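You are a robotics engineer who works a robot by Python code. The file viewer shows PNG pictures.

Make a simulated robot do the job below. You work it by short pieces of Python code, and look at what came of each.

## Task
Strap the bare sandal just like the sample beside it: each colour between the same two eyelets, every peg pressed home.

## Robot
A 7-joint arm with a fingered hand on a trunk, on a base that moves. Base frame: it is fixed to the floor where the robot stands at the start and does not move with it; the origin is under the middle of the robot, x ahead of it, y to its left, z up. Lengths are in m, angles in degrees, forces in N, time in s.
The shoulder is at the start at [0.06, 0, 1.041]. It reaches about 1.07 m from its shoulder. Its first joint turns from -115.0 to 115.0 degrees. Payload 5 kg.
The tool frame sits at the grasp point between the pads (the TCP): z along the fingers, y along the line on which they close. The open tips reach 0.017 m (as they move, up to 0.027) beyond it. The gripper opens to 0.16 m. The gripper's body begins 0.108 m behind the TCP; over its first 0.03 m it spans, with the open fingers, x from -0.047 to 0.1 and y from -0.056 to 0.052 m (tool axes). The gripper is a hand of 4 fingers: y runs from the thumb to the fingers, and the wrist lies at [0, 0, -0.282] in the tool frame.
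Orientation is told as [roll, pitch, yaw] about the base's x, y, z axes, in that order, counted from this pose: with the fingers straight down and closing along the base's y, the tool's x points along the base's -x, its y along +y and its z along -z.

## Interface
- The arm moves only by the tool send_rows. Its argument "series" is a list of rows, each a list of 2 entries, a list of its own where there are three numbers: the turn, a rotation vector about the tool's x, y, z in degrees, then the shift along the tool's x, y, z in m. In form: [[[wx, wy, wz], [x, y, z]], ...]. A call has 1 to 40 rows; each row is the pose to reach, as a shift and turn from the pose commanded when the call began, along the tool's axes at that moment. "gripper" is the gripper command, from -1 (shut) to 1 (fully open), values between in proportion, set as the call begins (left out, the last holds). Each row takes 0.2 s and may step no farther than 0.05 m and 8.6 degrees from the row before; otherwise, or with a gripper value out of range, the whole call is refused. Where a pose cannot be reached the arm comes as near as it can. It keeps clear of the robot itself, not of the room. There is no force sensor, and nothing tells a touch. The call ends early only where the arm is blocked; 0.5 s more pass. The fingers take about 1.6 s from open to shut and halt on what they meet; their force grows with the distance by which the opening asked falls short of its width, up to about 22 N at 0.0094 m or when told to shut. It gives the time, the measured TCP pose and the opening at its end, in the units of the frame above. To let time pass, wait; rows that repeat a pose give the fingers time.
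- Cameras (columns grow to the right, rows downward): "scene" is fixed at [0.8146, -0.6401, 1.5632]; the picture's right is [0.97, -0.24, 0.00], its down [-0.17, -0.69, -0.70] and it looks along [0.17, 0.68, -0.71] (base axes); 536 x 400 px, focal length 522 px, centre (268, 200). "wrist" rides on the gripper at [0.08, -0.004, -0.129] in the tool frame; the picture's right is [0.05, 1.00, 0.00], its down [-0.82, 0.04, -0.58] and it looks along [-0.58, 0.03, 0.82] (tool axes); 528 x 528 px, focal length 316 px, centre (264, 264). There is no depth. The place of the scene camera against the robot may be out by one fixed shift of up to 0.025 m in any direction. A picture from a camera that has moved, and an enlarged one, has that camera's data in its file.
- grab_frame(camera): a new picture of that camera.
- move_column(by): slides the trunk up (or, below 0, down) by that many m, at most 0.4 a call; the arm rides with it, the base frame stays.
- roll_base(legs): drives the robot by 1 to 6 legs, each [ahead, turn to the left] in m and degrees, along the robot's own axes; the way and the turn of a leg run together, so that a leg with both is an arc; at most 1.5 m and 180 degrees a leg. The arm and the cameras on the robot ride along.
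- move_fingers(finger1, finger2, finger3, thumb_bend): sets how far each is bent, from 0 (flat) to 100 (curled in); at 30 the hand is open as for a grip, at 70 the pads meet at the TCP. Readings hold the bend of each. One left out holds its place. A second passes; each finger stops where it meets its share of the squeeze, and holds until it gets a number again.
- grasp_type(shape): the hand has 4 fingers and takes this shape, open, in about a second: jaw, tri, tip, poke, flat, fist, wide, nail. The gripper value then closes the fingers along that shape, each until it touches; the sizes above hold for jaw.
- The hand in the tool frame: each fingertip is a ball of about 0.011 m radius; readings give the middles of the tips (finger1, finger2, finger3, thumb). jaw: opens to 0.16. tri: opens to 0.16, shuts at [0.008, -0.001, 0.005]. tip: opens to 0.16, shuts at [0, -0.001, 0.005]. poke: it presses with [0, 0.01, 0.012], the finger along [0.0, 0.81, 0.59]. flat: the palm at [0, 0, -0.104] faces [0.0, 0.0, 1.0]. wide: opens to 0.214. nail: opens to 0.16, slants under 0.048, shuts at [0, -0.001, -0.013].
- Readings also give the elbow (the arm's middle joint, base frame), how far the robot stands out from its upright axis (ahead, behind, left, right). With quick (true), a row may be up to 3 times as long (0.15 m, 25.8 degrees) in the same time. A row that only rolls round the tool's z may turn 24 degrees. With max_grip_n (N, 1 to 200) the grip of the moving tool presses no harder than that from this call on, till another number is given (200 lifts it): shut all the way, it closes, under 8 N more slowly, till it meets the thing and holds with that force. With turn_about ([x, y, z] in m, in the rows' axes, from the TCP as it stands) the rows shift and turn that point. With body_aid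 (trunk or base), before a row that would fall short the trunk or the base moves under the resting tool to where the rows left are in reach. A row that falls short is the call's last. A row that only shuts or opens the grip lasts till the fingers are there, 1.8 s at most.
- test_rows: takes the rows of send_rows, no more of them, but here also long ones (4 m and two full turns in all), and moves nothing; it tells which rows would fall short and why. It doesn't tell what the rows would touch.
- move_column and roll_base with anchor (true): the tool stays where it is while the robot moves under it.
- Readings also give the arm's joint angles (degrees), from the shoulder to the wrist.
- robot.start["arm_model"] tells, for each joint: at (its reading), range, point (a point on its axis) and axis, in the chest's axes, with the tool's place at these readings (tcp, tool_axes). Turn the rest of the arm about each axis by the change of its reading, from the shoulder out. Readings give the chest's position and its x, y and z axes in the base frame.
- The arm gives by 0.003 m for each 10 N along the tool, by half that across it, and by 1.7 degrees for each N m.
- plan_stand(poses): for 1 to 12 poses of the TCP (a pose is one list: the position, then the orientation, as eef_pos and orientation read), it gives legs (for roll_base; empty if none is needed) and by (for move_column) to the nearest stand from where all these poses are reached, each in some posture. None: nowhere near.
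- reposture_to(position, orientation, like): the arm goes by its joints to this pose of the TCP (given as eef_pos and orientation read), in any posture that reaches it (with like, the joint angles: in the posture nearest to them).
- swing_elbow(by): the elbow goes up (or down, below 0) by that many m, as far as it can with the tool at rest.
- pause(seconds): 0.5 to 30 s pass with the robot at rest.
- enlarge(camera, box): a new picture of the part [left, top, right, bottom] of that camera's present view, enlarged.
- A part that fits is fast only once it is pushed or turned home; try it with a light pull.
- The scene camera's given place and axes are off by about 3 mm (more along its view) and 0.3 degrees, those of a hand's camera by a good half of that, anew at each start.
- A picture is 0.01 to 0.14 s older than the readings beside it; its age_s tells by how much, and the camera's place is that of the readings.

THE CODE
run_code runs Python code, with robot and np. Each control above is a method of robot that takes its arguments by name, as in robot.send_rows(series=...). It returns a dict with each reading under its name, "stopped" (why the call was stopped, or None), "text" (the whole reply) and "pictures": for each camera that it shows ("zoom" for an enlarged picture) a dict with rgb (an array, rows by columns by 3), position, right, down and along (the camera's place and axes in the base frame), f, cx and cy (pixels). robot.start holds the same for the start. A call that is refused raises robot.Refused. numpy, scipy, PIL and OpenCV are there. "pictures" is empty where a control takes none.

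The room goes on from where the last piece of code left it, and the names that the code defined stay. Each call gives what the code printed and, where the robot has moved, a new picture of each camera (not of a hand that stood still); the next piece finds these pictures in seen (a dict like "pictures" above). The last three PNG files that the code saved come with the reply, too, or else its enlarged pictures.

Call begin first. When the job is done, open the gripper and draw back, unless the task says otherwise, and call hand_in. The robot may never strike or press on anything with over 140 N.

Request:
begin()

```text
The code runs in /workdir/runs/start0.
time: 0.0
eef_pos: [0.4396, -0.3216, 1.0407]
orientation: [-0.1, -0.1, 0.0]
finger_gap: 0.1603
shape: jaw
bend: [30.0, 30.0, 30.0, 30.0]
fingertips: [[0.0303, 0.0898, 0.0068], [0.0003, 0.0893, 0.0068], [-0.0299, 0.0903, 0.0068], [0.0, -0.0922, 0.0041]]
joint angles: [39.6, 11.0, -0.9, 97.9, -24.1, 84.3, -154.8]
elbow: [0.1482, -0.0718, 1.4135]
trunk travel left (down, up): [-0.65, 0.34]
robot x, y, heading: [0.0011, 0.0009, -0.2]
stands out: [0.504, 0.302, 0.345, 0.43]
chest position: [0.0004, -0.0002, 1.0411]
chest axes: [[1.0, 0.0, 0.0], [0.0, 1.0, 0.0], [0.0, 0.0, 1.0]]
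at 0 s; pictures: scene, wrist
```

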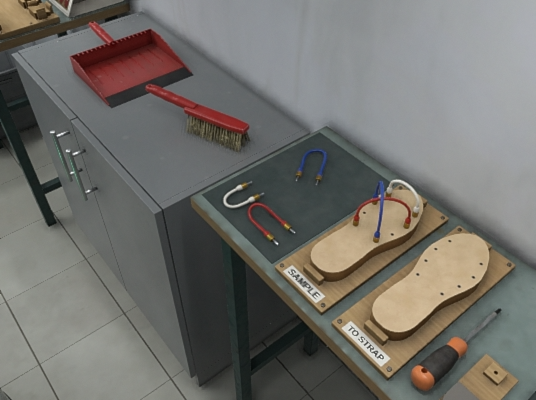

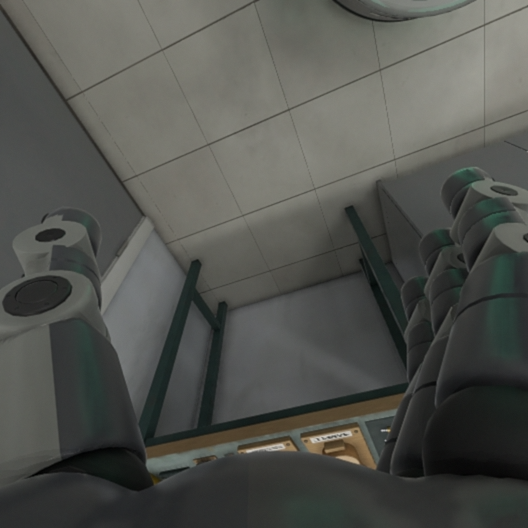

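```python
import json
s=robot.start
print({k:v for k,v in s.items() if k not in('pictures','text')})
for c,p in s['pictures'].items(): print(c,{k:v for k,v in p.items() if k!='rgb'})
r=robot.enlarge(camera='scene',box=[290,160,450,280])
r=robot.enlarge(camera='scene',box=[200,135,360,255])
r=robot.enlarge(camera='scene',box=[350,220,530,355])
print(r['text'])
```

```text
{'stopped': None, 'time': 0.0, 'eef_pos': [0.4396, -0.3216, 1.0407], 'orientation': [-0.1, -0.1, 0.0], 'finger_gap': 0.1603, 'shape': 'jaw', 'bend': [30.0, 30.0, 30.0, 30.0], 'fingertips': [[0.0303, 0.0898, 0.0068], [0.0003, 0.0893, 0.0068], [-0.0299, 0.0903, 0.0068], [0.0, -0.0922, 0.0041]], 'joint angles': [39.6, 11.0, -0.9, 97.9, -24.1, 84.3, -154.8], 'elbow': [0.1482, -0.0718, 1.4135], 'trunk travel left (down, up)': [-0.65, 0.34], 'robot x, y, heading': [0.0011, 0.0009, -0.2], 'stands out': [0.504, 0.302, 0.345, 0.43], 'chest position': [0.0004, -0.0002, 1.0411], 'chest axes': [[1.0, 0.0, 0.0], [0.0, 1.0, 0.0], [0.0, 0.0, 1.0]], 'arm_model': {'at': [39.57, 11.03, -0.85, 97.92, -24.09, 84.26, -154.81], 'range': [[-112.0, 112.0], [-18.0, 155.0], [-147.0, 147.0], [2.0, 147.0], [-164.0, 164.0], [-164.0, 164.0], [-172.0, 172.0]], 'point': [[0.06, 0.0, -0.0999], [0.06, 0.0, 0.0001], [0.0771, -0.0141, 0.114], [0.1466, -0.0723, 0.3722], [0.2469, -0.1577, 0.3688], [0.4393, -0.3218, 0.282], [0.4394, -0.3217, 0.212]], 'axis': [[0.0, 0.0, -1.0], [0.637, 0.7709, 0.0], [0.1475, -0.1219, 0.9815], [0.6482, 0.7615, -0.0028], [0.7196, -0.6137, -0.3248], [0.7843, 0.3687, -0.499], [0.0012, 0.0007, -1.0]], 'slides': [False, False, False, False, False, False, False], 'tcp': [0.4396, -0.3216, 0.0002], 'tool_axes': [[-1.0, 0.0002, -0.0012], [0.0002, 1.0, 0.0007], [0.0012, 0.0007, -1.0]]}}
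scene {'position': array([ 0.8146, -0.6401,  1.5632]), 'right': array([ 0.9701, -0.2428,  0.    ]), 'down': array([-0.173 , -0.6913, -0.7016]), 'along': array([ 0.1703,  0.6806, -0.7126]), 'f': 522.1, 'cx': 268.0, 'cy': 200.0, 'age_s': 0.055}
wrist {'position': array([ 0.3596, -0.3238,  1.1701]), 'right': array([-0.0524,  0.9986,  0.0015]), 'down': array([0.8148, 0.0418, 0.5782]), 'along': array([ 0.5774,  0.0315, -0.8158]), 'f': 316.3, 'cx': 264.0, 'cy': 264.0, 'age_s': 0.041}
2.96 times; it has an f, cx and cy of its own
at 0 s; pictures: 002_zoom.png, 003_zoom.png, 004_zoom.png
```

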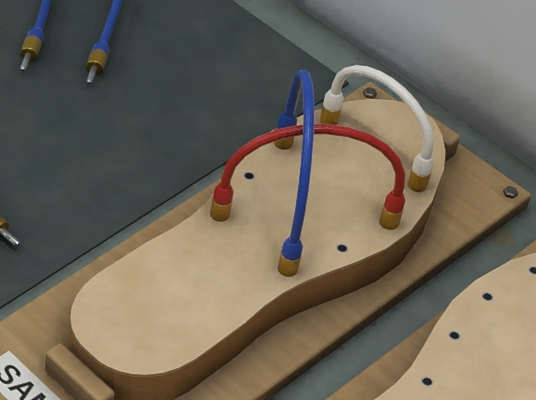

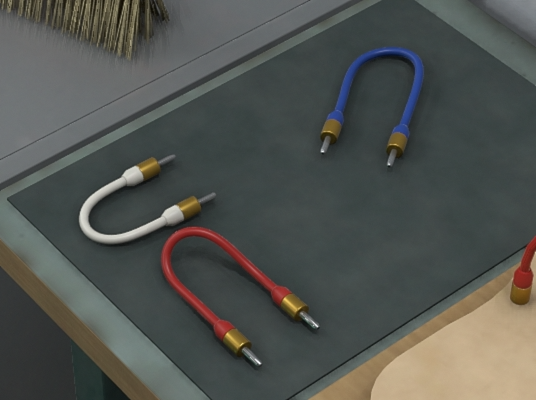

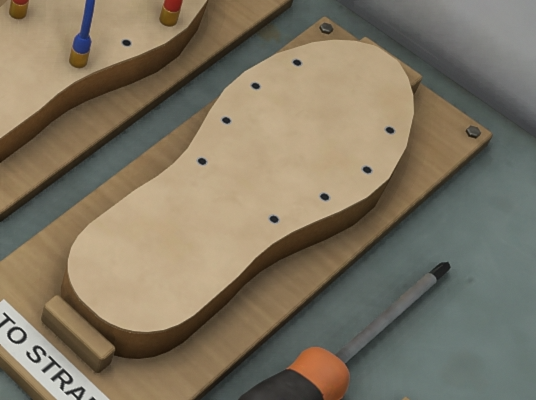

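```python
from scipy.spatial.transform import Rotation as Rot
from PIL import Image, ImageDraw
import cv2
np.set_printoptions(precision=4,suppress=True,linewidth=160)
def ray(p,u,v):
    d=np.array(p['along'])+np.array(p['right'])*(u-p['cx'])/p['f']+np.array(p['down'])*(v-p['cy'])/p['f']
    return np.array(p['position']),d/np.linalg.norm(d)
def onz(p,u,v,z):
    o,d=ray(p,u,v); return o+d*(z-o[2])/d[2]
def proj(p,X):
    d=np.array(X)-p['position']; w=d@p['along']
    return np.array([p['cx']+p['f']*(d@p['right'])/w,p['cy']+p['f']*(d@p['down'])/w])
def tri(obs):
    A=np.zeros((3,3));b=np.zeros(3);rs=[]
    for p,u,v in obs:
        o,d=ray(p,u,v);M=np.eye(3)-np.outer(d,d);A+=M;b+=M@o;rs.append((o,M))
    X=np.linalg.solve(A,b)
    return X,np.array([np.linalg.norm(M@(X-o)) for o,M in rs])
S0=s['pictures']['scene'];W0=s['pictures']['wrist']
print(tri([(S0,367,343),(W0,265,449)]),tri([(S0,304,284),(W0,330,437)]))
for n,uv in dict(tfl=(192,197),tf=(392,400),tbl=(327,127),tb=(535,262),white=(240,195),red=(270,222),blue=(312,165),sheel=(322,268),stoe=(410,195),heel=(385,328),toe=(478,240),sd=(450,350)).items():
    print(n,onz(S0,*uv,0.85))
print('cab',onz(S0,162,210,0.85),onz(S0,15,55,0.85),onz(S0,198,385,0),onz(S0,245,395,0))
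Image.fromarray(S0['rgb']).resize((1340,1000),Image.LANCZOS).save('a.png')
Image.fromarray(W0['rgb']).resize((1056,1056),Image.LANCZOS).save('b.png')
```

```text
(array([ 1.0566, -0.2872,  0.8526]), array([0.0029, 0.0029])) (array([ 0.995 , -0.1616,  0.8546]), array([0.0034, 0.0034]))
tfl [0.8449 0.0845 0.85  ]
tf [ 1.0576 -0.3798  0.85  ]
tbl [1.1676 0.2302 0.85  ]
tb [ 1.3933 -0.2151  0.85  ]
white [0.9358 0.0674 0.85  ]
red [ 0.9748 -0.0149  0.85  ]
blue [1.0971 0.1169 0.85  ]
sheel [ 1.0347 -0.1385  0.85  ]
stoe [ 1.2549 -0.0125  0.85  ]
heel [ 1.093  -0.2719  0.85  ]
toe [ 1.3239 -0.1469  0.85  ]
sd [ 1.1725 -0.3301  0.85  ]
cab [0.7852 0.0639 0.85  ] [0.4678 0.724  0.85  ] [0.7803 0.1213 0.    ] [0.9156 0.0545 0.    ]
at 0 s; pictures: a.png, b.png
```

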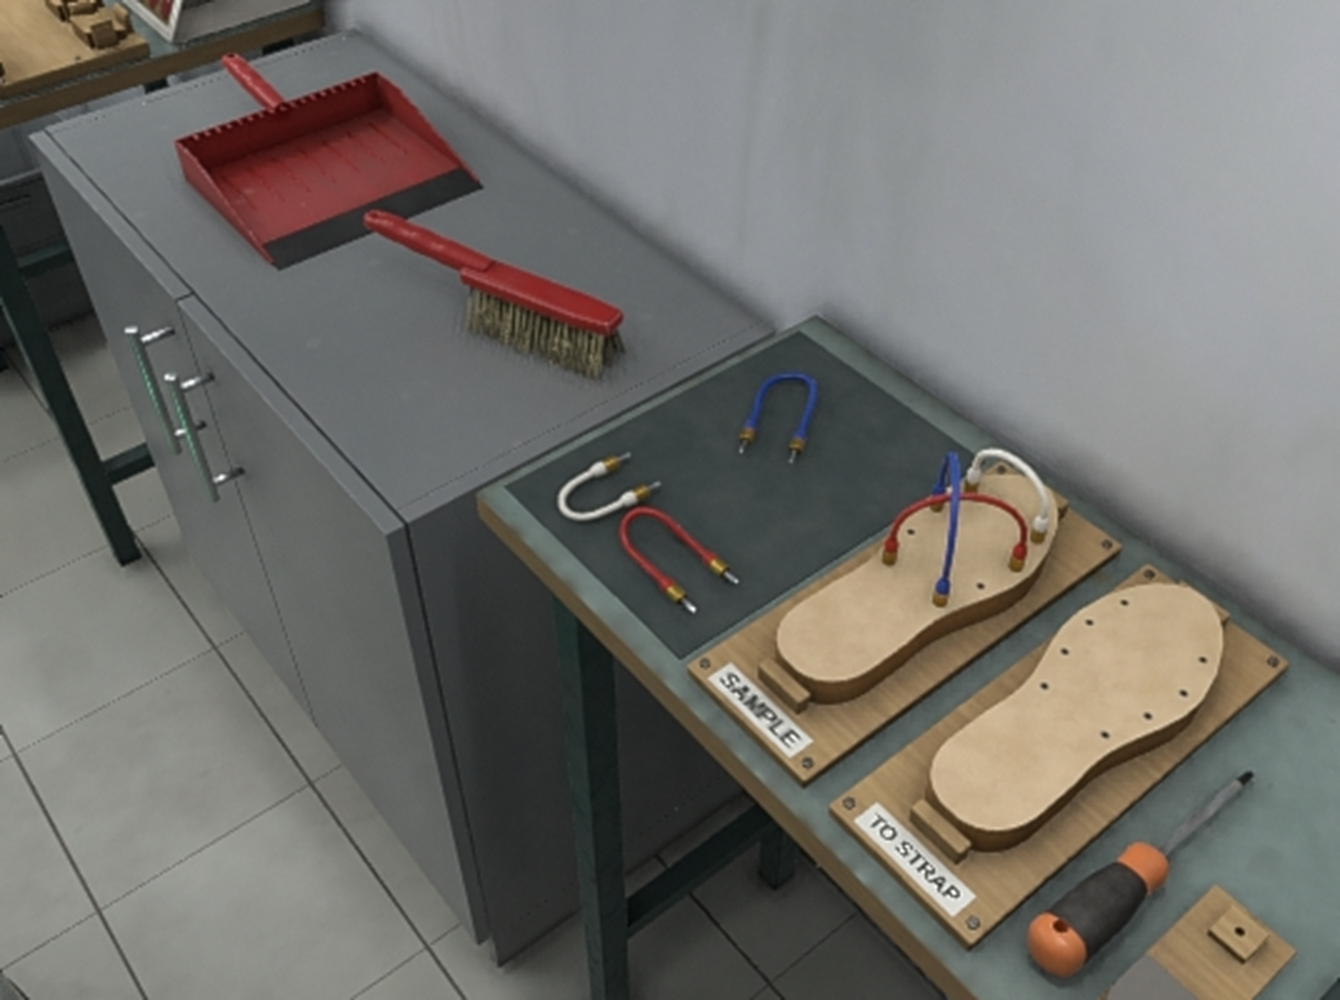

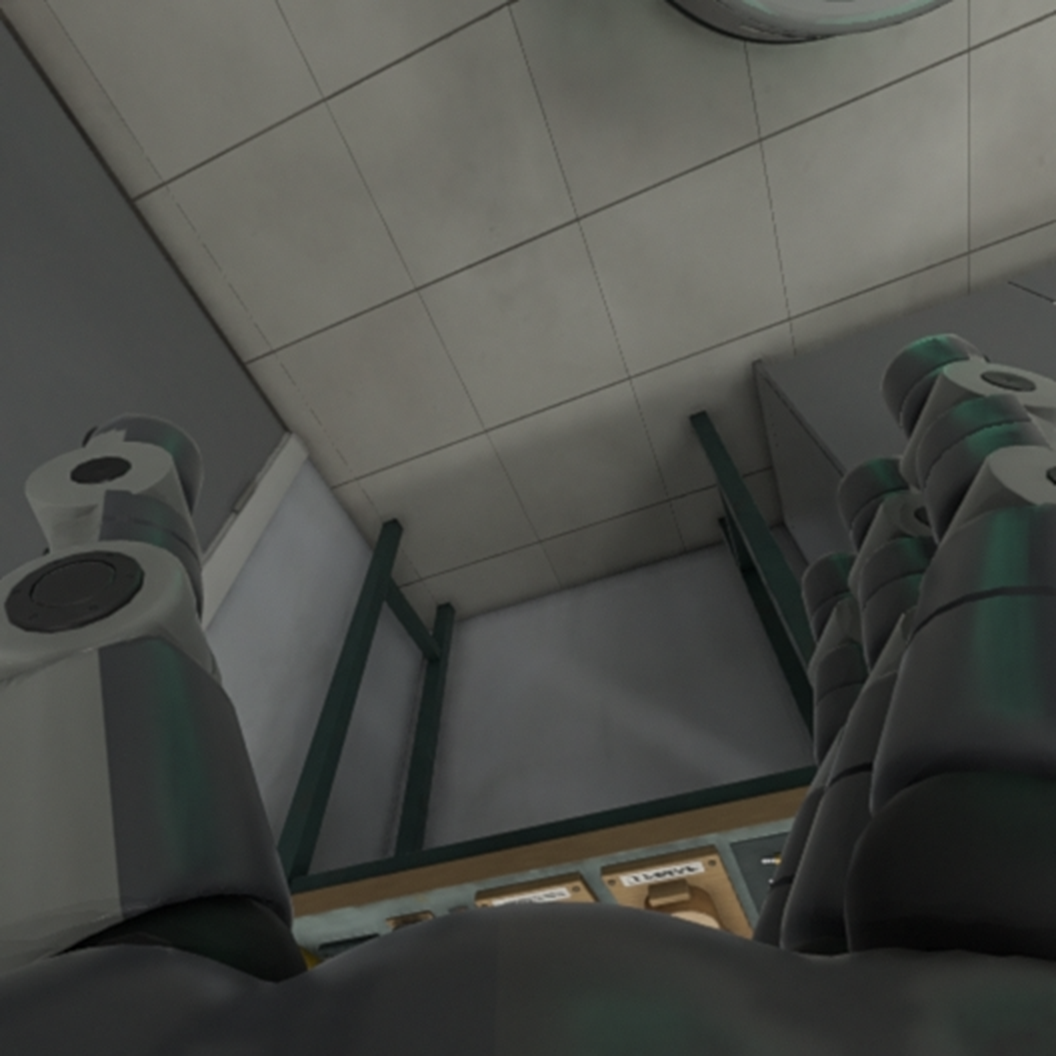

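```python
import time
YAW=np.radians(24.5)
U=np.array([np.cos(YAW),np.sin(YAW),0]);V=np.array([-np.sin(YAW),np.cos(YAW),0]);Z=np.array([0,0,1.])
TB=np.stack([U,V,Z],1)
def T(X): return TB.T@np.array(X)   # base -> table axes
def B(u,v,z): return TB@np.array([u,v,z])
R0=np.diag([-1.,1,-1])
def o2R(o): return Rot.from_euler('xyz',o,degrees=True).as_matrix()@R0
def R2o(R): return Rot.from_matrix(R@R0).as_euler('xyz',degrees=True)
AM=s['arm_model']
q0=np.array(AM['at']);QR=np.array(AM['range']);PT=np.array(AM['point']);AX=np.array(AM['axis']);AX/=np.linalg.norm(AX,axis=1)[:,None]
TCP0=np.array(AM['tcp']);RT0=np.array(AM['tool_axes']).T
def fk(q,full=False):
    R=np.eye(3);t=np.zeros(3);ps=[];axs=[]
    for i in range(7):
        ps.append(R@PT[i]+t);axs.append(R@AX[i])
        Ri=Rot.from_rotvec(AX[i]*np.radians(q[i]-q0[i])).as_matrix()
        t=t+R@(PT[i]-Ri@PT[i]);R=R@Ri
    if full: return R@TCP0+t,R@RT0,np.array(ps),np.array(axs)
    return R@TCP0+t,R@RT0
for n,uv in dict(doorcorner=(145,217),door2=(67,100),door3=(10,0),legRf=(196,261),legRb=(222,303),legLf=(349,207),cab=(378,180),cab2=(500,138),wall1=(240,309),wall2=(350,273),base=(385,21)).items():
    print(n,T(onz(W0,*uv,0)))
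for n,uv in dict(tfl=(192,197),tf=(392,400),tbl=(327,127),tb=(535,262),white=(240,195),red=(270,222),blue=(312,165),sheel=(322,268),stoe=(410,195),heel=(385,328),toe=(478,240),sd=(450,350),brush=(235,145)).items():
    print(n,T(onz(S0,*uv,0.85)))
print(fk(np.zeros(7),True))
```

```text
doorcorner [ 0.5663 -1.1133  0.    ]
door2 [ 0.1058 -1.109   0.    ]
door3 [-0.1574 -1.0809  0.    ]
legRf [ 0.8374 -1.0248  0.    ]
legRb [ 1.1096 -1.0272  0.    ]
legLf [ 0.8294 -0.3251  0.    ]
cab [ 0.7594 -0.1972  0.    ]
cab2 [0.7636 0.2313 0.    ]
wall1 [ 1.1796 -0.9606  0.    ]
wall2 [ 1.1591 -0.3945  0.    ]
base [ 0.2819 -0.0949  0.    ]
tfl [ 0.8039 -0.2735  0.85  ]
tf [ 0.8049 -0.7842  0.85  ]
tbl [ 1.1579 -0.2748  0.85  ]
tb [ 1.1787 -0.7735  0.85  ]
white [ 0.8795 -0.3267  0.85  ]
red [ 0.8808 -0.4179  0.85  ]
blue [ 1.0468 -0.3486  0.85  ]
sheel [ 0.8841 -0.5551  0.85  ]
stoe [ 1.1368 -0.5318  0.85  ]
heel [ 0.8818 -0.7007  0.85  ]
toe [ 1.1438 -0.6827  0.85  ]
sd [ 0.93   -0.7866  0.85  ]
brush [ 0.9611 -0.198   0.85  ]
(array([0.0601, 0.    , 1.0618]), array([[ 0.0002, -1.    ,  0.    ],
       [ 1.    ,  0.0002, -0.    ],
       [ 0.    ,  0.    ,  1.    ]]), array([[ 0.06  ,  0.    , -0.0999],
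       [ 0.06  ,  0.    ,  0.0001],
       [ 0.06  ,  0.    ,  0.1161],
       [ 0.0995,  0.    ,  0.3869],
       [ 0.06  ,  0.    ,  0.5126],
       [ 0.06  , -0.    ,  0.78  ],
       [ 0.06  ,  0.    ,  0.85  ]]), array([[ 0.    ,  0.    , -1.    ],
       [-0.    ,  1.    ,  0.    ],
       [ 0.    , -0.    ,  1.    ],
       [ 0.    ,  1.    ,  0.    ],
       [ 0.0001, -0.    ,  1.    ],
       [ 0.0001,  0.8659,  0.5002],
       [ 0.    , -0.    ,  1.    ]]))
at 0 s; pictures: none, as the robot has not moved
```

```python
ST={'r':s}
def upd(r,reset=False):
    ST['r']=r
    if reset or 'P' not in ST:
        ST['P']=np.array(r['eef_pos']);ST['R']=o2R(r['orientation'])
    return r
upd(s,True)
def cur(): r=ST['r'];return np.array(r['eef_pos']),o2R(r['orientation'])
def show(r=None):
    r=r or ST['r'];P=np.array(r['eef_pos']);R=o2R(r['orientation'])
    print('t',r['time'],'uvz',T(P),'ori',r['orientation'],'gap',r['finger_gap'],'stop',r['stopped'],'q',r['joint angles'],'| cmd-meas',T(ST['P']-P)*1000,np.degrees(Rot.from_matrix(ST['R']@R.T).magnitude()).round(2))
def mkrows(P0,Ra,way,step,dang,about=None):
    rows=[];Pc,Rc=P0,Ra;poses=[]
    ab=np.zeros(3) if about is None else np.array(about)
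    for P1,R1 in way:
        rv=Rot.from_matrix(Rc.T@R1).as_rotvec()
        n=max(1,int(np.ceil(max((np.linalg.norm(P1-Pc)+np.linalg.norm(rv)*np.linalg.norm(ab)*0.5)/step,np.degrees(np.linalg.norm(rv))/dang)-1e-9)))
        A0=Pc+Rc@ab;A1=P1+R1@ab
        for k in range(1,n+1):
            Rk=Rc@Rot.from_rotvec(rv*k/n).as_matrix()
            poses.append((A0+(A1-A0)*k/n-Rk@ab,Rk))
        Pc,Rc=P1,R1
    return poses
def rel(P0,Ra,poses):
    return [[np.degrees(Rot.from_matrix(Ra.T@R).as_rotvec()).tolist(),(Ra.T@(P-P0)).tolist()] for P,R in poses]
def path(way,step=0.03,dang=6,hold=0,about=None,quiet=False,**kw):
    poses=mkrows(ST['P'],ST['R'],way,step,dang,about)
    poses+= [poses[-1]]*hold
    for i in range(0,len(poses),40):
        ch=poses[i:i+40]
        r=robot.send_rows(series=rel(ST['P'],ST['R'],ch),**kw)
        ST['r']=r
        if r['stopped']:
            print('STOPPED',r['text']);upd(r,True);return r
        ST['P'],ST['R']=ch[-1]
    if not quiet: show()
    return r
def goto(P=None,R=None,**kw):
    return path([(ST['P'] if P is None else np.array(P),ST['R'] if R is None else R)],**kw)
def test(way):
    poses=mkrows(ST['P'],ST['R'],way,0.2,30)
    print(robot.test_rows(series=rel(ST['P'],ST['R'],poses))['text'])
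r=upd(robot.move_column(by=0.15),True);print(r['text'])
r=goto([0.48,0,1.19],o2R([0,0,-10]));print(r['text'])
```

```text
time: 2.4
eef_pos: [0.4385, -0.322, 1.1911]
orientation: [-0.1, -0.1, 0.0]
finger_gap: 0.1603
shape: jaw
bend: [30.0, 30.0, 30.0, 30.0]
fingertips: [[0.0302, 0.0897, 0.0059], [0.0002, 0.0904, 0.0061], [-0.03, 0.0897, 0.0062], [0.0, -0.0922, 0.0041]]
joint angles: [39.9, 11.0, -0.4, 97.8, -24.3, 84.5, -154.8]
elbow: [0.1463, -0.0756, 1.562]
trunk travel left (down, up): [-0.8, 0.19]
robot x, y, heading: [0.0011, 0.0009, -0.2]
stands out: [0.504, 0.302, 0.345, 0.43]
chest position: [0.0009, -0.0005, 1.1897]
chest axes: [[1.0, 0.0, 0.0], [0.0, 1.0, 0.0], [0.0, 0.0, 1.0]]
t 5.1 uvz [ 0.4357 -0.1978  1.1881] ori [-0.1, 0.3, -10.1] gap 0.1603 stop None q [16.6, 0.0, 16.8, 111.3, -23.4, 81.8, -103.2] | cmd-meas [ 1.0747 -1.259   1.9   ] 0.33
time: 5.1
eef_pos: [0.4785, 0.0007, 1.1881]
orientation: [-0.1, 0.3, -10.1]
finger_gap: 0.1603
shape: jaw
bend: [30.0, 30.0, 30.0, 30.0]
fingertips: [[0.0302, 0.0897, 0.0059], [0.0002, 0.0904, 0.0061], [-0.03, 0.0897, 0.0062], [0.0, -0.0922, 0.0041]]
joint angles: [16.6, 0.0, 16.8, 111.3, -23.4, 81.8, -103.2]
elbow: [0.0973, -0.0001, 1.5761]
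joints allow a turn about the tool's z of: [270.0, -60.0]
trunk travel left (down, up): [-0.8, 0.19]
robot x, y, heading: [0.0011, 0.0009, -0.2]
stands out: [0.541, 0.302, 0.345, 0.345]
chest position: [0.0009, -0.0006, 1.1898]
chest axes: [[1.0, 0.0, 0.0], [0.0, 1.0, 0.0001], [0.0, -0.0001, 1.0]]
at 5 s; pictures: scene, wrist
```

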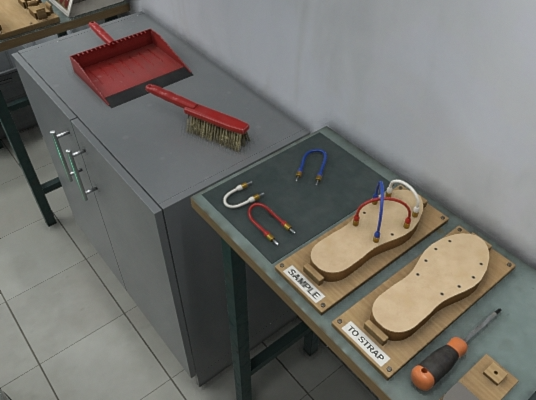

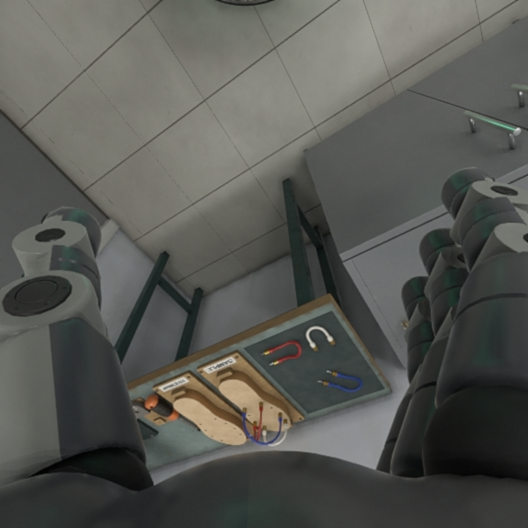

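```python
r=upd(robot.roll_base(legs=[[0,-55],[0.331,0],[0.381,79.5]]),True);print(r['text']);show()
print(T([*r['robot x, y, heading'][:2],0]))
```

```text
time: 13.2
eef_pos: [0.9645, -0.1748, 1.1884]
orientation: [0.3, 0.1, 14.5]
finger_gap: 0.1603
shape: jaw
bend: [30.0, 30.0, 30.0, 30.0]
fingertips: [[0.0302, 0.0897, 0.0059], [0.0002, 0.0904, 0.0061], [-0.03, 0.0897, 0.0062], [0.0, -0.0922, 0.0041]]
joint angles: [16.7, -0.2, 16.7, 111.4, -23.1, 81.5, -103.4]
elbow: [0.6171, -0.3328, 1.5762]
trunk travel left (down, up): [-0.799, 0.191]
robot x, y, heading: [0.5284, -0.3738, 24.4]
stands out: [0.54, 0.302, 0.345, 0.345]
chest position: [0.5283, -0.3741, 1.1893]
chest axes: [[0.9104, 0.4137, 0.0], [-0.4137, 0.9104, 0.0001], [0.0, -0.0001, 1.0]]
cut short: leg 3
t 13.2 uvz [ 0.8052 -0.559   1.1884] ori [0.3, 0.1, 14.5] gap 0.1603 stop None q [16.7, -0.2, 16.7, 111.4, -23.1, 81.5, -103.4] | cmd-meas [0. 0. 0.] 0.0
[ 0.3258 -0.5593  0.    ]
at 13 s; pictures: scene, wrist
```

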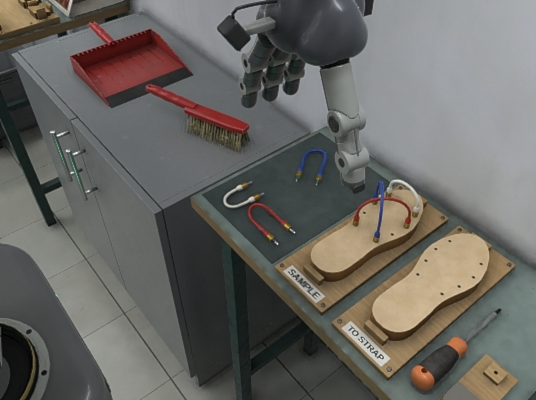

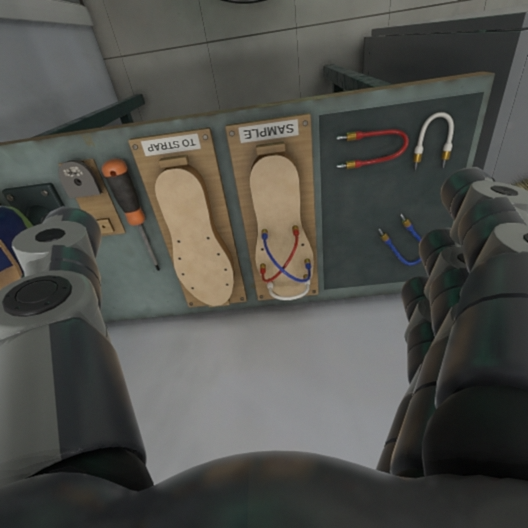

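```python
def RT(xt,zt):
    """tool rotation from tool x and z given in table axes"""
    z=TB@np.array(zt,float);z/=np.linalg.norm(z);x=TB@np.array(xt,float);x-=z*(x@z);x/=np.linalg.norm(x)
    return np.stack([x,np.cross(z,x),z],1)
def grip(g,n=1,**kw):
    r=robot.send_rows(series=[[[0,0,0],[0,0,0]]]*n,gripper=g,**kw);ST['r']=r
    print('grip',g,'gap',r['finger_gap'],'bend',r['bend'],'tips',r['fingertips'],r['stopped']);return r
def zoomat(cam,X,half,p=None):
    if p is None: p=S0 if cam=='scene' else ST['r']['pictures'].get('wrist') if ST['r']['pictures'].get('wrist') is not None else robot.grab_frame(camera='wrist')['pictures']['wrist']
    c=proj(p,X);W,H=(536,400) if cam=='scene' else (528,528)
    hx,hy=(half*536/400,half) if cam=='scene' else (half,half)
    cx=min(max(c[0],hx),W-hx);cy=min(max(c[1],hy),H-hy)
    return robot.enlarge(camera=cam,box=[int(round(cx-hx)),int(round(cy-hy)),int(round(cx+hx)),int(round(cy+hy))])['pictures']['zoom']
def sheet(ps,name='a.png',sc=1):
    ims=[p['rgb'] if isinstance(p,dict) else p for p in ps]
    H=max(i.shape[0] for i in ims)
    im=np.concatenate([np.pad(i,((0,H-i.shape[0]),(0,0),(0,0))) for i in ims],1)
    im=Image.fromarray(im)
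    if sc!=1: im=im.resize((int(im.width*sc),int(im.height*sc)),Image.LANCZOS)
    im.save(name)
goto(B(0.85,-0.58,1.08),RT([-1,0,0],[0,0,-1]))
upd(robot.grasp_type(shape='tip'));grip(-0.85)
a1=zoomat('scene',cur()[0]+[0,0,0.03],60);a2=zoomat('wrist',cur()[0],110)
sheet([a1,a2],'a.png')
grip(-0.3)
upd(robot.grasp_type(shape='nail'));grip(-0.7)
a1=zoomat('scene',cur()[0]+[0,0,0.03],60);a2=zoomat('wrist',cur()[0],110)
sheet([a1,a2],'b.png')
grip(-0.87)
a1=zoomat('scene',cur()[0]+[0,0,0.0],34);a2=zoomat('wrist',cur()[0],60)
sheet([a1,a2],'c.png')
```

```text
t 14.7 uvz [ 0.8499 -0.581   1.0817] ori [-0.1, 0.0, 24.2] gap 0.1603 stop None q [16.7, 12.6, 16.0, 113.3, -21.8, 64.1, -105.6] | cmd-meas [ 0.0952  0.9585 -1.7   ] 0.32
grip -0.85 gap 0.0129 bend [5.0, 70.0, 5.0, 66.0] tips [[0.0298, 0.1198, -0.0098], [-0.0001, 0.0113, 0.0044], [-0.0298, 0.1186, -0.01], [-0.0001, -0.0186, 0.0029]] None
grip -0.3 gap 0.0552 bend [2.0, 56.0, 2.0, 56.0] tips [[0.0306, 0.123, -0.0127], [-0.0001, 0.0383, 0.0052], [-0.0298, 0.1231, -0.0136], [-0.0001, -0.04, 0.0039]] None
grip -0.7 gap 0.0239 bend [4.0, 70.0, 4.0, 54.0] tips [[0.0293, 0.1196, -0.0114], [0.0003, 0.0211, -0.0122], [-0.0309, 0.1202, -0.0113], [0.0, -0.0256, -0.0146]] None
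grip -0.87 gap 0.0101 bend [5.0, 73.0, 5.0, 58.0] tips [[0.0294, 0.1198, -0.0104], [0.0006, 0.0155, -0.0121], [-0.0298, 0.1194, -0.0103], [-0.0002, -0.0177, -0.0146]] None
at 25 s; pictures: scene, wrist, a.png, b.png, c.png
```

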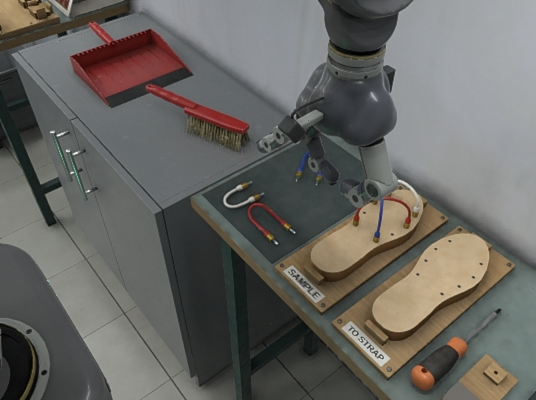

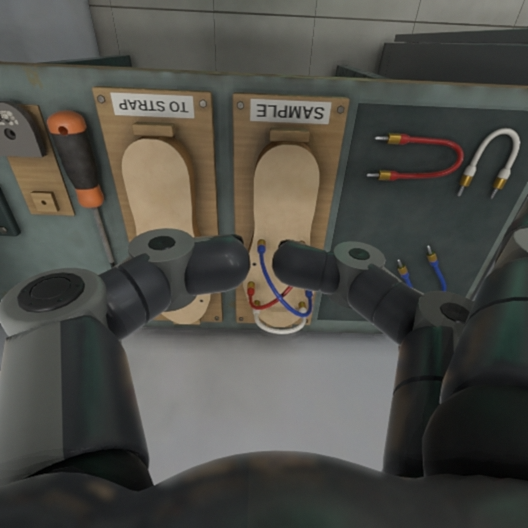

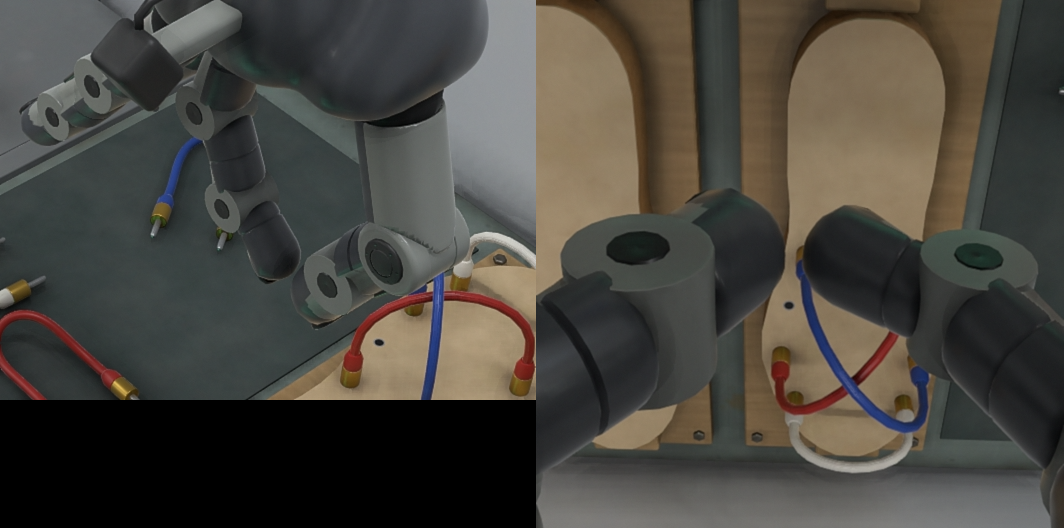

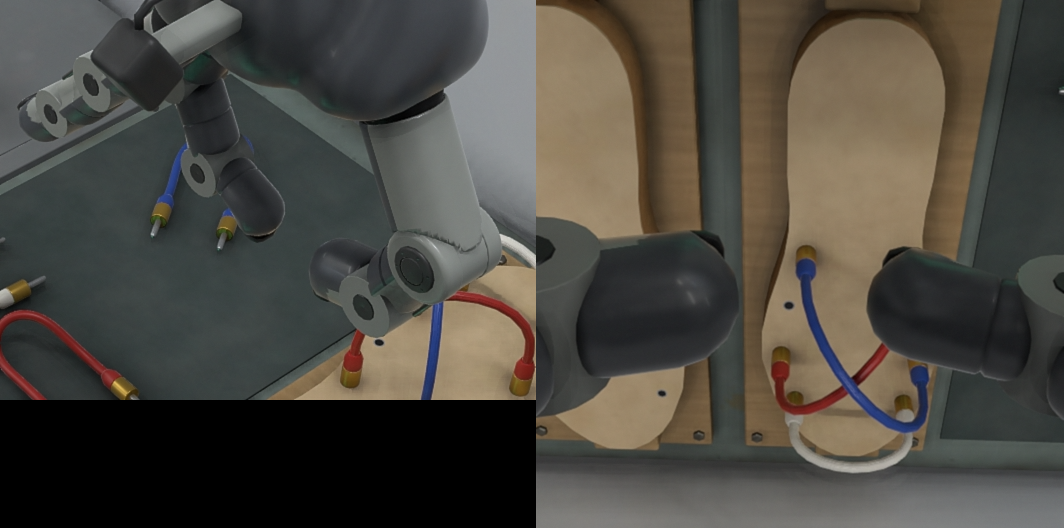

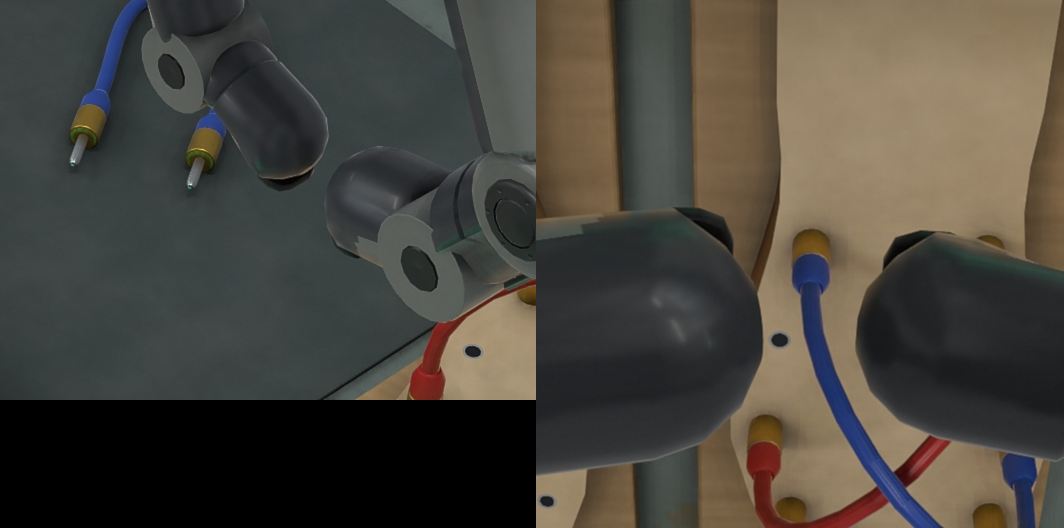

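```python
def fing(**kw):
    r=robot.move_fingers(**kw);ST['r']=r
    print(kw,'-> gap',r['finger_gap'],r['shape'],'bend',r['bend'],'tips',(np.array(r['fingertips'])*1000).round(1).tolist(),r['stopped']);return r
grip(-0.3)
upd(robot.grasp_type(shape='tip'));grip(-0.6)
fing(finger1=0,finger3=0)
fing(finger1=100,finger3=100)
fing(finger1=100,finger3=100)
a1=zoomat('scene',cur()[0]+[0,0,0.03],60);a2=robot.grab_frame(camera='wrist')['pictures']['wrist']
sheet([a1,a2],'a.png')
fing(finger2=66,thumb_bend=66)
fing(finger2=70,thumb_bend=70)
a1=zoomat('scene',cur()[0]+[0,0,0.03],60);a2=robot.grab_frame(camera='wrist')['pictures']['wrist']
sheet([a1,a2],'b.png')
```

```text
grip -0.3 gap 0.0535 bend [3.0, 59.0, 3.0, 47.0] tips [[0.0295, 0.1217, -0.0122], [-0.0003, 0.0375, -0.0064], [-0.0299, 0.122, -0.0125], [0.0004, -0.0398, -0.0074]] None
grip -0.6 gap 0.0323 bend [3.0, 63.0, 1.0, 61.0] tips [[0.0297, 0.1218, -0.0121], [-0.0008, 0.0258, 0.0062], [-0.0301, 0.1233, -0.0137], [-0.001, -0.0293, 0.0042]] None
{'finger1': 0, 'finger3': 0} -> gap 0.1398 fingers bend [2.0, 62.0, 0.0, 62.0] tips [[29.9, 122.1, -12.8], [-0.8, 25.8, 6.2], [-29.5, 125.4, -16.2], [-1.0, -29.3, 4.2]] None
{'finger1': 100, 'finger3': 100} -> gap 0.0992 fingers bend [33.0, 62.0, 32.0, 62.0] tips [[30.1, 80.7, 12.4], [-0.8, 25.8, 6.2], [-30.1, 82.8, 11.0], [-1.0, -29.3, 4.2]] None
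{'finger1': 100, 'finger3': 100} -> gap 0.0601 fingers bend [53.0, 62.0, 52.0, 62.0] tips [[29.6, 38.5, 17.8], [-0.8, 25.8, 6.2], [-29.9, 38.3, 20.2], [-1.0, -29.3, 4.2]] None
{'finger2': 66, 'thumb_bend': 66} -> gap 0.0225 fingers bend [71.0, 66.0, 70.0, 66.0] tips [[29.9, 1.9, 10.4], [-0.2, 19.0, 6.1], [-29.9, 4.1, 11.4], [-0.5, -19.1, 3.3]] None
{'finger2': 70, 'thumb_bend': 70} -> gap 0.0157 fingers bend [78.0, 70.0, 76.0, 70.0] tips [[30.0, -11.3, 0.2], [0.1, 10.2, 5.2], [-30.3, -8.4, 3.3], [-0.4, -13.0, 3.9]] None
at 36 s; pictures: scene, wrist, a.png, b.png
```

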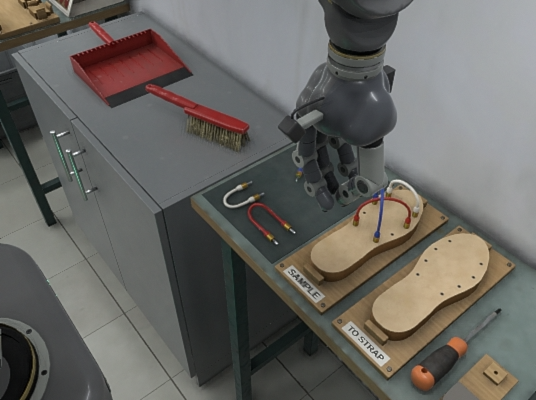

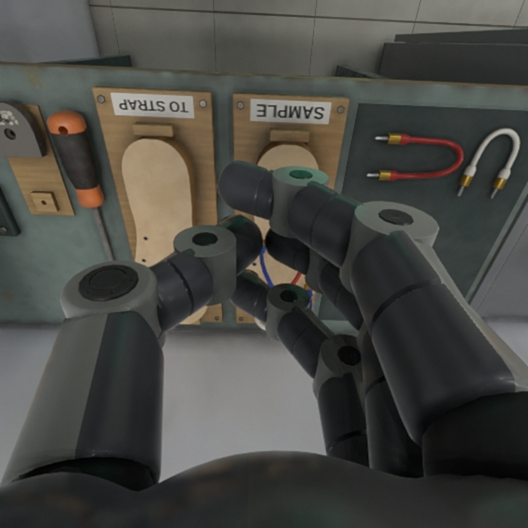

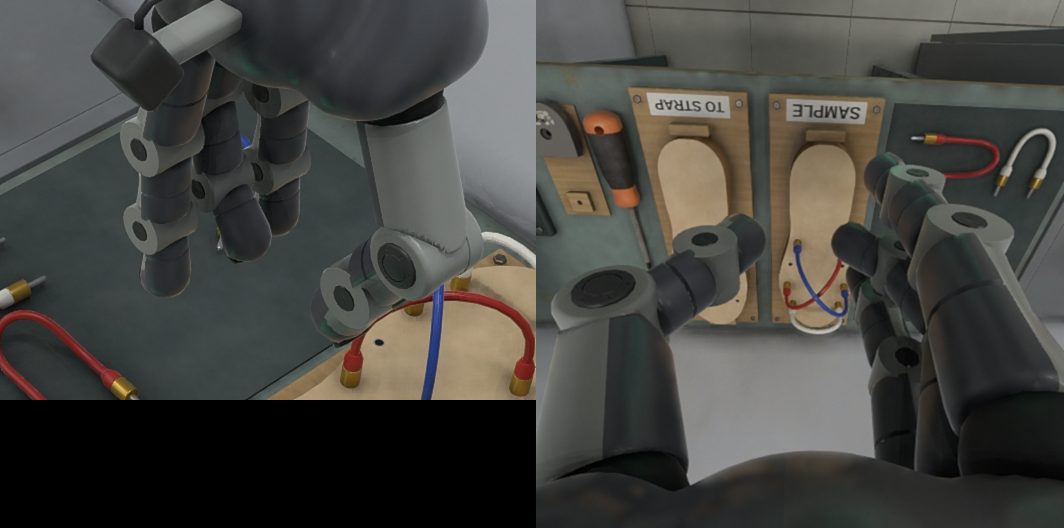

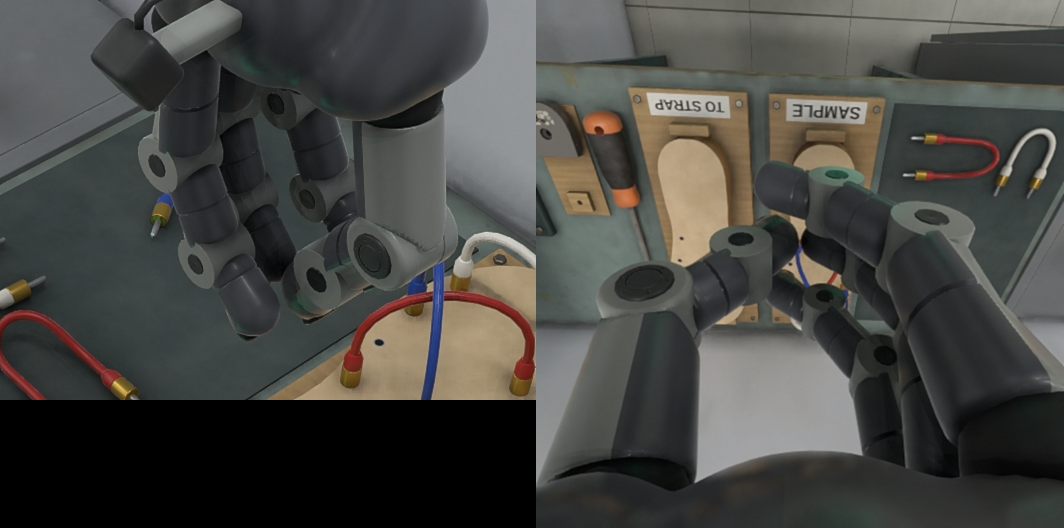

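```python
def pause(t):
    r=robot.pause(seconds=t);ST['r']=r
    print('pause: gap',r['finger_gap'],r['shape'],'bend',r['bend'],'tips',(np.array(r['fingertips'])*1000).round(1).tolist());return r
pause(3)
fing(finger2=62,thumb_bend=62)
pause(2)
a1=zoomat('scene',cur()[0]+[0,0,0.03],60);a2=robot.grab_frame(camera='wrist')['pictures']['wrist']
sheet([a1,a2],'b.png')
```

```text
pause: gap 0.0366 fingers bend [93.0, 70.0, 90.0, 71.0] tips [[29.9, -25.9, -36.1], [0.1, 10.2, 5.2], [-30.0, -25.5, -28.8], [0.6, -11.8, 2.9]]
{'finger2': 62, 'thumb_bend': 62} -> gap 0.0425 fingers bend [100.0, 62.0, 97.0, 63.0] tips [[29.9, -26.0, -52.0], [0.8, 25.8, 6.1], [-29.6, -26.1, -45.6], [-0.7, -20.8, -2.5]] None
pause: gap 0.0409 fingers bend [100.0, 62.0, 100.0, 63.0] tips [[29.9, -26.0, -52.0], [0.8, 25.8, 6.1], [-29.8, -25.0, -52.5], [-0.4, -17.6, -6.7]]
at 42 s; pictures: scene, wrist, b.png
```

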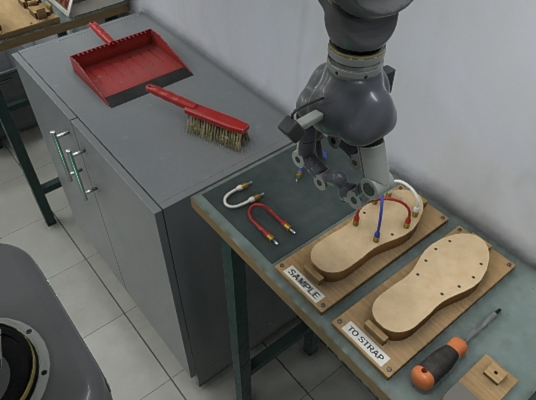

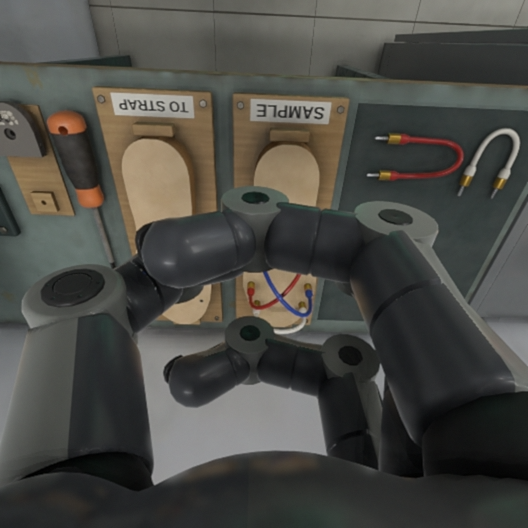

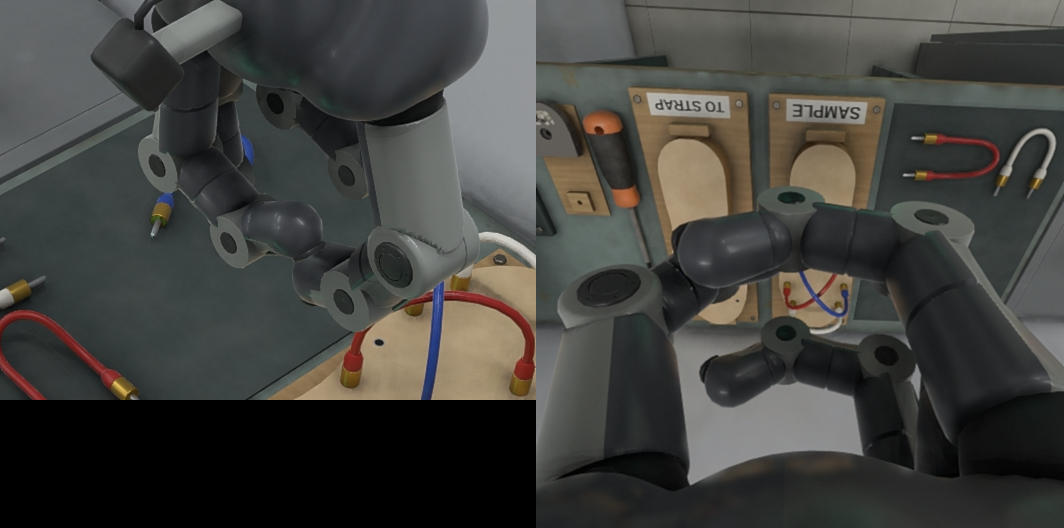

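```python
upd(robot.grasp_type(shape='jaw'));pause(2.5)
def wf(): 
    r=robot.grab_frame(camera='wrist');ST['r']=r;return r['pictures']['wrist']
def camto(X,dist,az,el_tilt):
    """tool pose: tool z tilted el_tilt deg toward azimuth az (camera on the near side), camera looking at X from dist"""
    a=np.radians(az);h=np.array([np.cos(a),np.sin(a),0]);t=np.radians(el_tilt)
    z=h*np.sin(t)-Z*np.cos(t);x=-h*np.cos(t)-Z*np.sin(t)
    R=RT(x,z);al=R@np.array([-0.577,0.031,0.816]);C=X-al*dist
    return C-R@np.array([0.08,-0.004,-0.129]),R
SV=[]
Xb=B(1.05,-0.69,0.88)
for az,tl,d in [(0,0,0.26),(30,10,0.26),(-35,0,0.27),(0,-15,0.27)]:
    P,R=camto(Xb,d,az,tl);print(T(P));goto(P,R,hold=2)
    w=wf();z=zoomat('wrist',Xb,88,w);SV.append((w,z))
sheet([z for w,z in SV[:2]],'a.png');sheet([z for w,z in SV[2:]],'b.png')
```

```text
pause: gap 0.1601 jaw bend [30.0, 30.0, 30.0, 28.0] tips [[30.5, 90.8, 6.8], [0.7, 90.2, 7.4], [-29.4, 90.4, 6.8], [0.6, -92.8, 4.8]]
[ 0.98   -0.6941  0.9632]
t 47.5 uvz [ 0.979  -0.6953  0.9637] ori [-0.1, 0.0, 24.2] gap 0.1601 stop None q [20.7, 40.3, 11.3, 89.2, -25.7, 60.3, -112.0] | cmd-meas [ 0.9646  1.2345 -0.54  ] 0.32
[ 0.9798 -0.7352  0.9497]
t 49.4 uvz [ 0.9793 -0.7365  0.9525] ori [0.1, -9.8, 54.3] gap 0.1601 stop None q [36.8, 40.8, 23.2, 94.3, -23.8, 48.1, -144.2] | cmd-meas [ 0.4671  1.3282 -2.7622] 0.29
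[ 0.9854 -0.6501  0.9713]
t 52.1 uvz [ 0.9854 -0.6496  0.9725] ori [-0.1, -0.2, -10.8] gap 0.1601 stop None q [11.3, 38.7, 3.9, 89.6, -19.6, 60.4, -77.1] | cmd-meas [-0.0144 -0.4666 -1.18  ] 0.37
[ 1.0004 -0.6944  0.9878]
t 54.0 uvz [ 1.0006 -0.6948  0.9902] ori [-0.2, 15.1, 24.5] gap 0.1601 stop None q [15.1, 52.4, 7.7, 63.5, -37.6, 95.2, -125.6] | cmd-meas [-0.1389  0.4159 -2.3758] 0.22
at 54 s; pictures: scene, wrist, a.png, b.png
```

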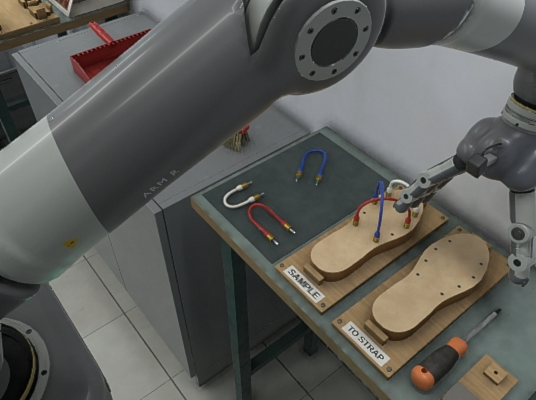

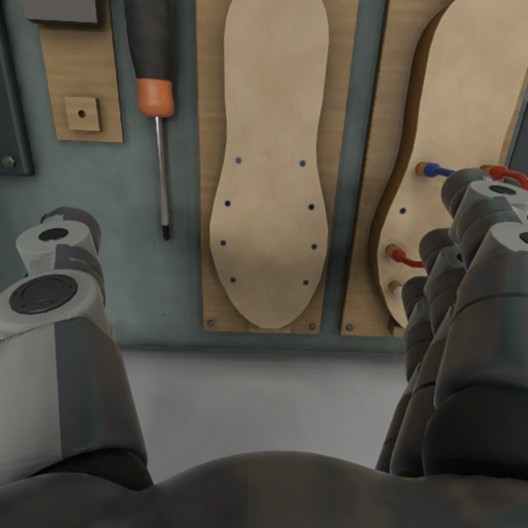

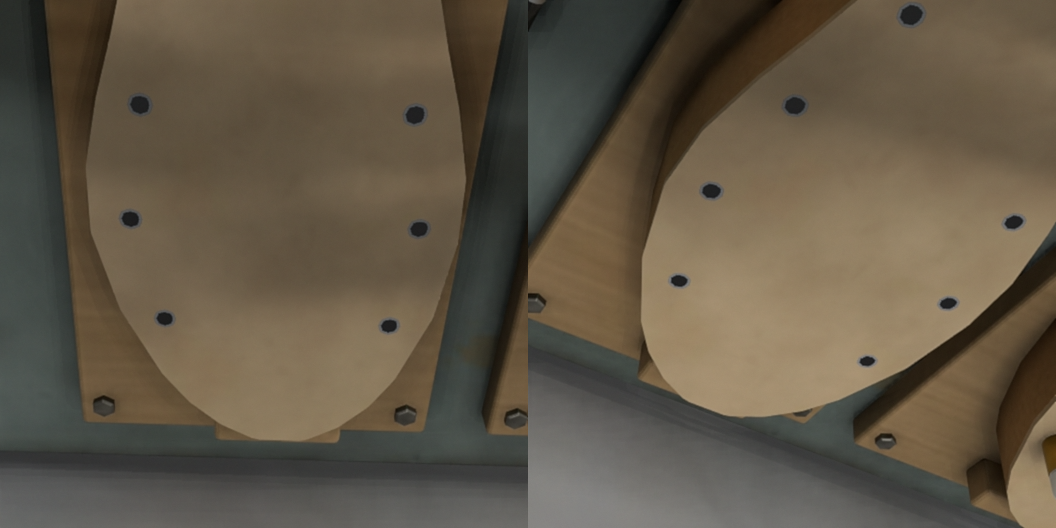

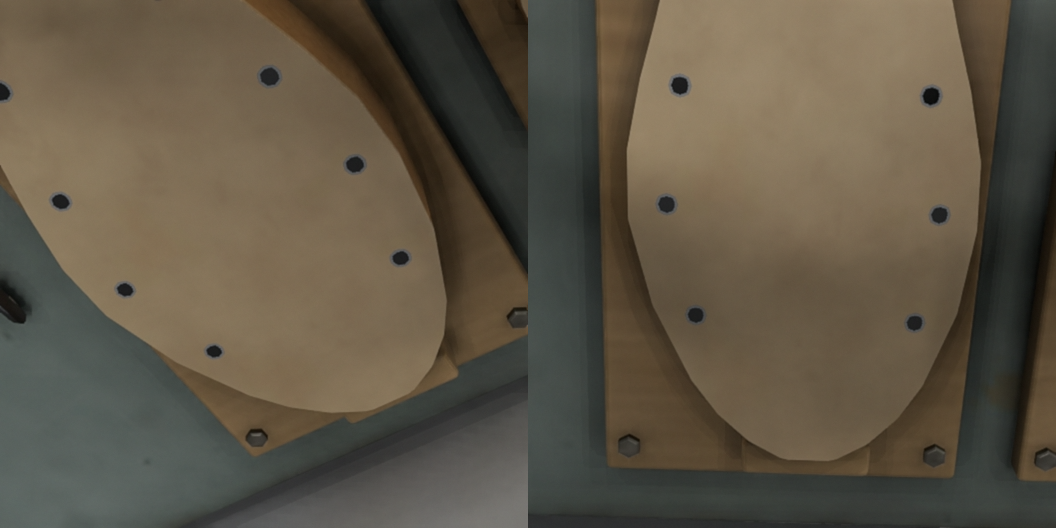

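```python
def blob(p,u,v,rad):
    """centre of the dark eyelet near (u,v); pixel-centre convention +0.5"""
    im=p['rgb'].astype(float)
    for it in range(3):
        x0,y0=int(round(u-rad)),int(round(v-rad));x1,y1=x0+2*int(rad)+1,y0+2*int(rad)+1
        if x0<0 or y0<0 or x1>im.shape[1] or y1>im.shape[0]: return None
        c=im[y0:y1,x0:x1,0]
        bg=np.median(np.r_[c[0],c[-1],c[:,0],c[:,-1]]);lo=np.percentile(c,2)
        if lo>0.75*bg: return None
        w=np.clip((bg-c)/(bg-lo)-0.45,0,0.3)
        yy,xx=np.mgrid[y0:y1,x0:x1]
        u=(w*xx).sum()/w.sum();v=(w*yy).sum()/w.sum()
    return u+0.5,v+0.5
g={'R1':(238,160),'R2':(227,203),'R3':(223,243),'R4':(233,280),'L1':(302,163),'L2':(311,207),'L3':(314,246),'L4':(305,283)}
H={}
X,e=tri([(SV[1][1],794-528,105),(SV[2][1],2,91)]);print(T(X),e)
X,e=tri([(SV[1][1],679-528,281),(SV[2][1],214,351),(SV[0][1],165,318),(SV[3][1],696-528,315)]);print(T(X),e)
zs=X[2]
OBS={k:[] for k in g}
for k,uv in g.items():
    X=onz(SV[3][0],*uv,zs)
    for w,z in SV:
        c=proj(z,X);b=blob(z,*c,20)
        if b is None: 
            c=proj(w,X);b=blob(w,*c,8);pp=w
        else: pp=z
        if b is not None: OBS[k].append((pp,*b))
    H[k],e=tri(OBS[k]);print(k,T(H[k]),e*1000)
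```

```text
[ 0.9814 -0.7199  0.8914] [0.0157 0.0157]
[ 1.0638 -0.7164  0.8879] [0.0008 0.0004 0.0003 0.0003]
R1 [ 0.9673 -0.714   0.8882] [0.2557 0.5864 0.4501 0.4615]
R2 [ 0.9995 -0.7216  0.8881] [0.2102 0.6081 0.4338 0.4551]
R3 [ 1.0317 -0.7249  0.888 ] [0.1945 0.6465 0.4288 0.4253]
R4 [ 1.0639 -0.7165  0.888 ] [0.1819 0.6747 0.4161 0.3917]
L1 [ 0.967  -0.6663  0.8885] [0.3189 0.606  0.3995 0.4279]
L2 [ 0.999  -0.6564  0.8884] [0.2976 0.6589 0.3854 0.4139]
L3 [ 1.0311 -0.6508  0.8883] [0.2818 0.7152 0.3697 0.3798]
L4 [ 1.0618 -0.6544  0.8909] [0.8973 1.1674 0.9233 0.7562]
at 54 s; pictures: none, as the robot has not moved
```

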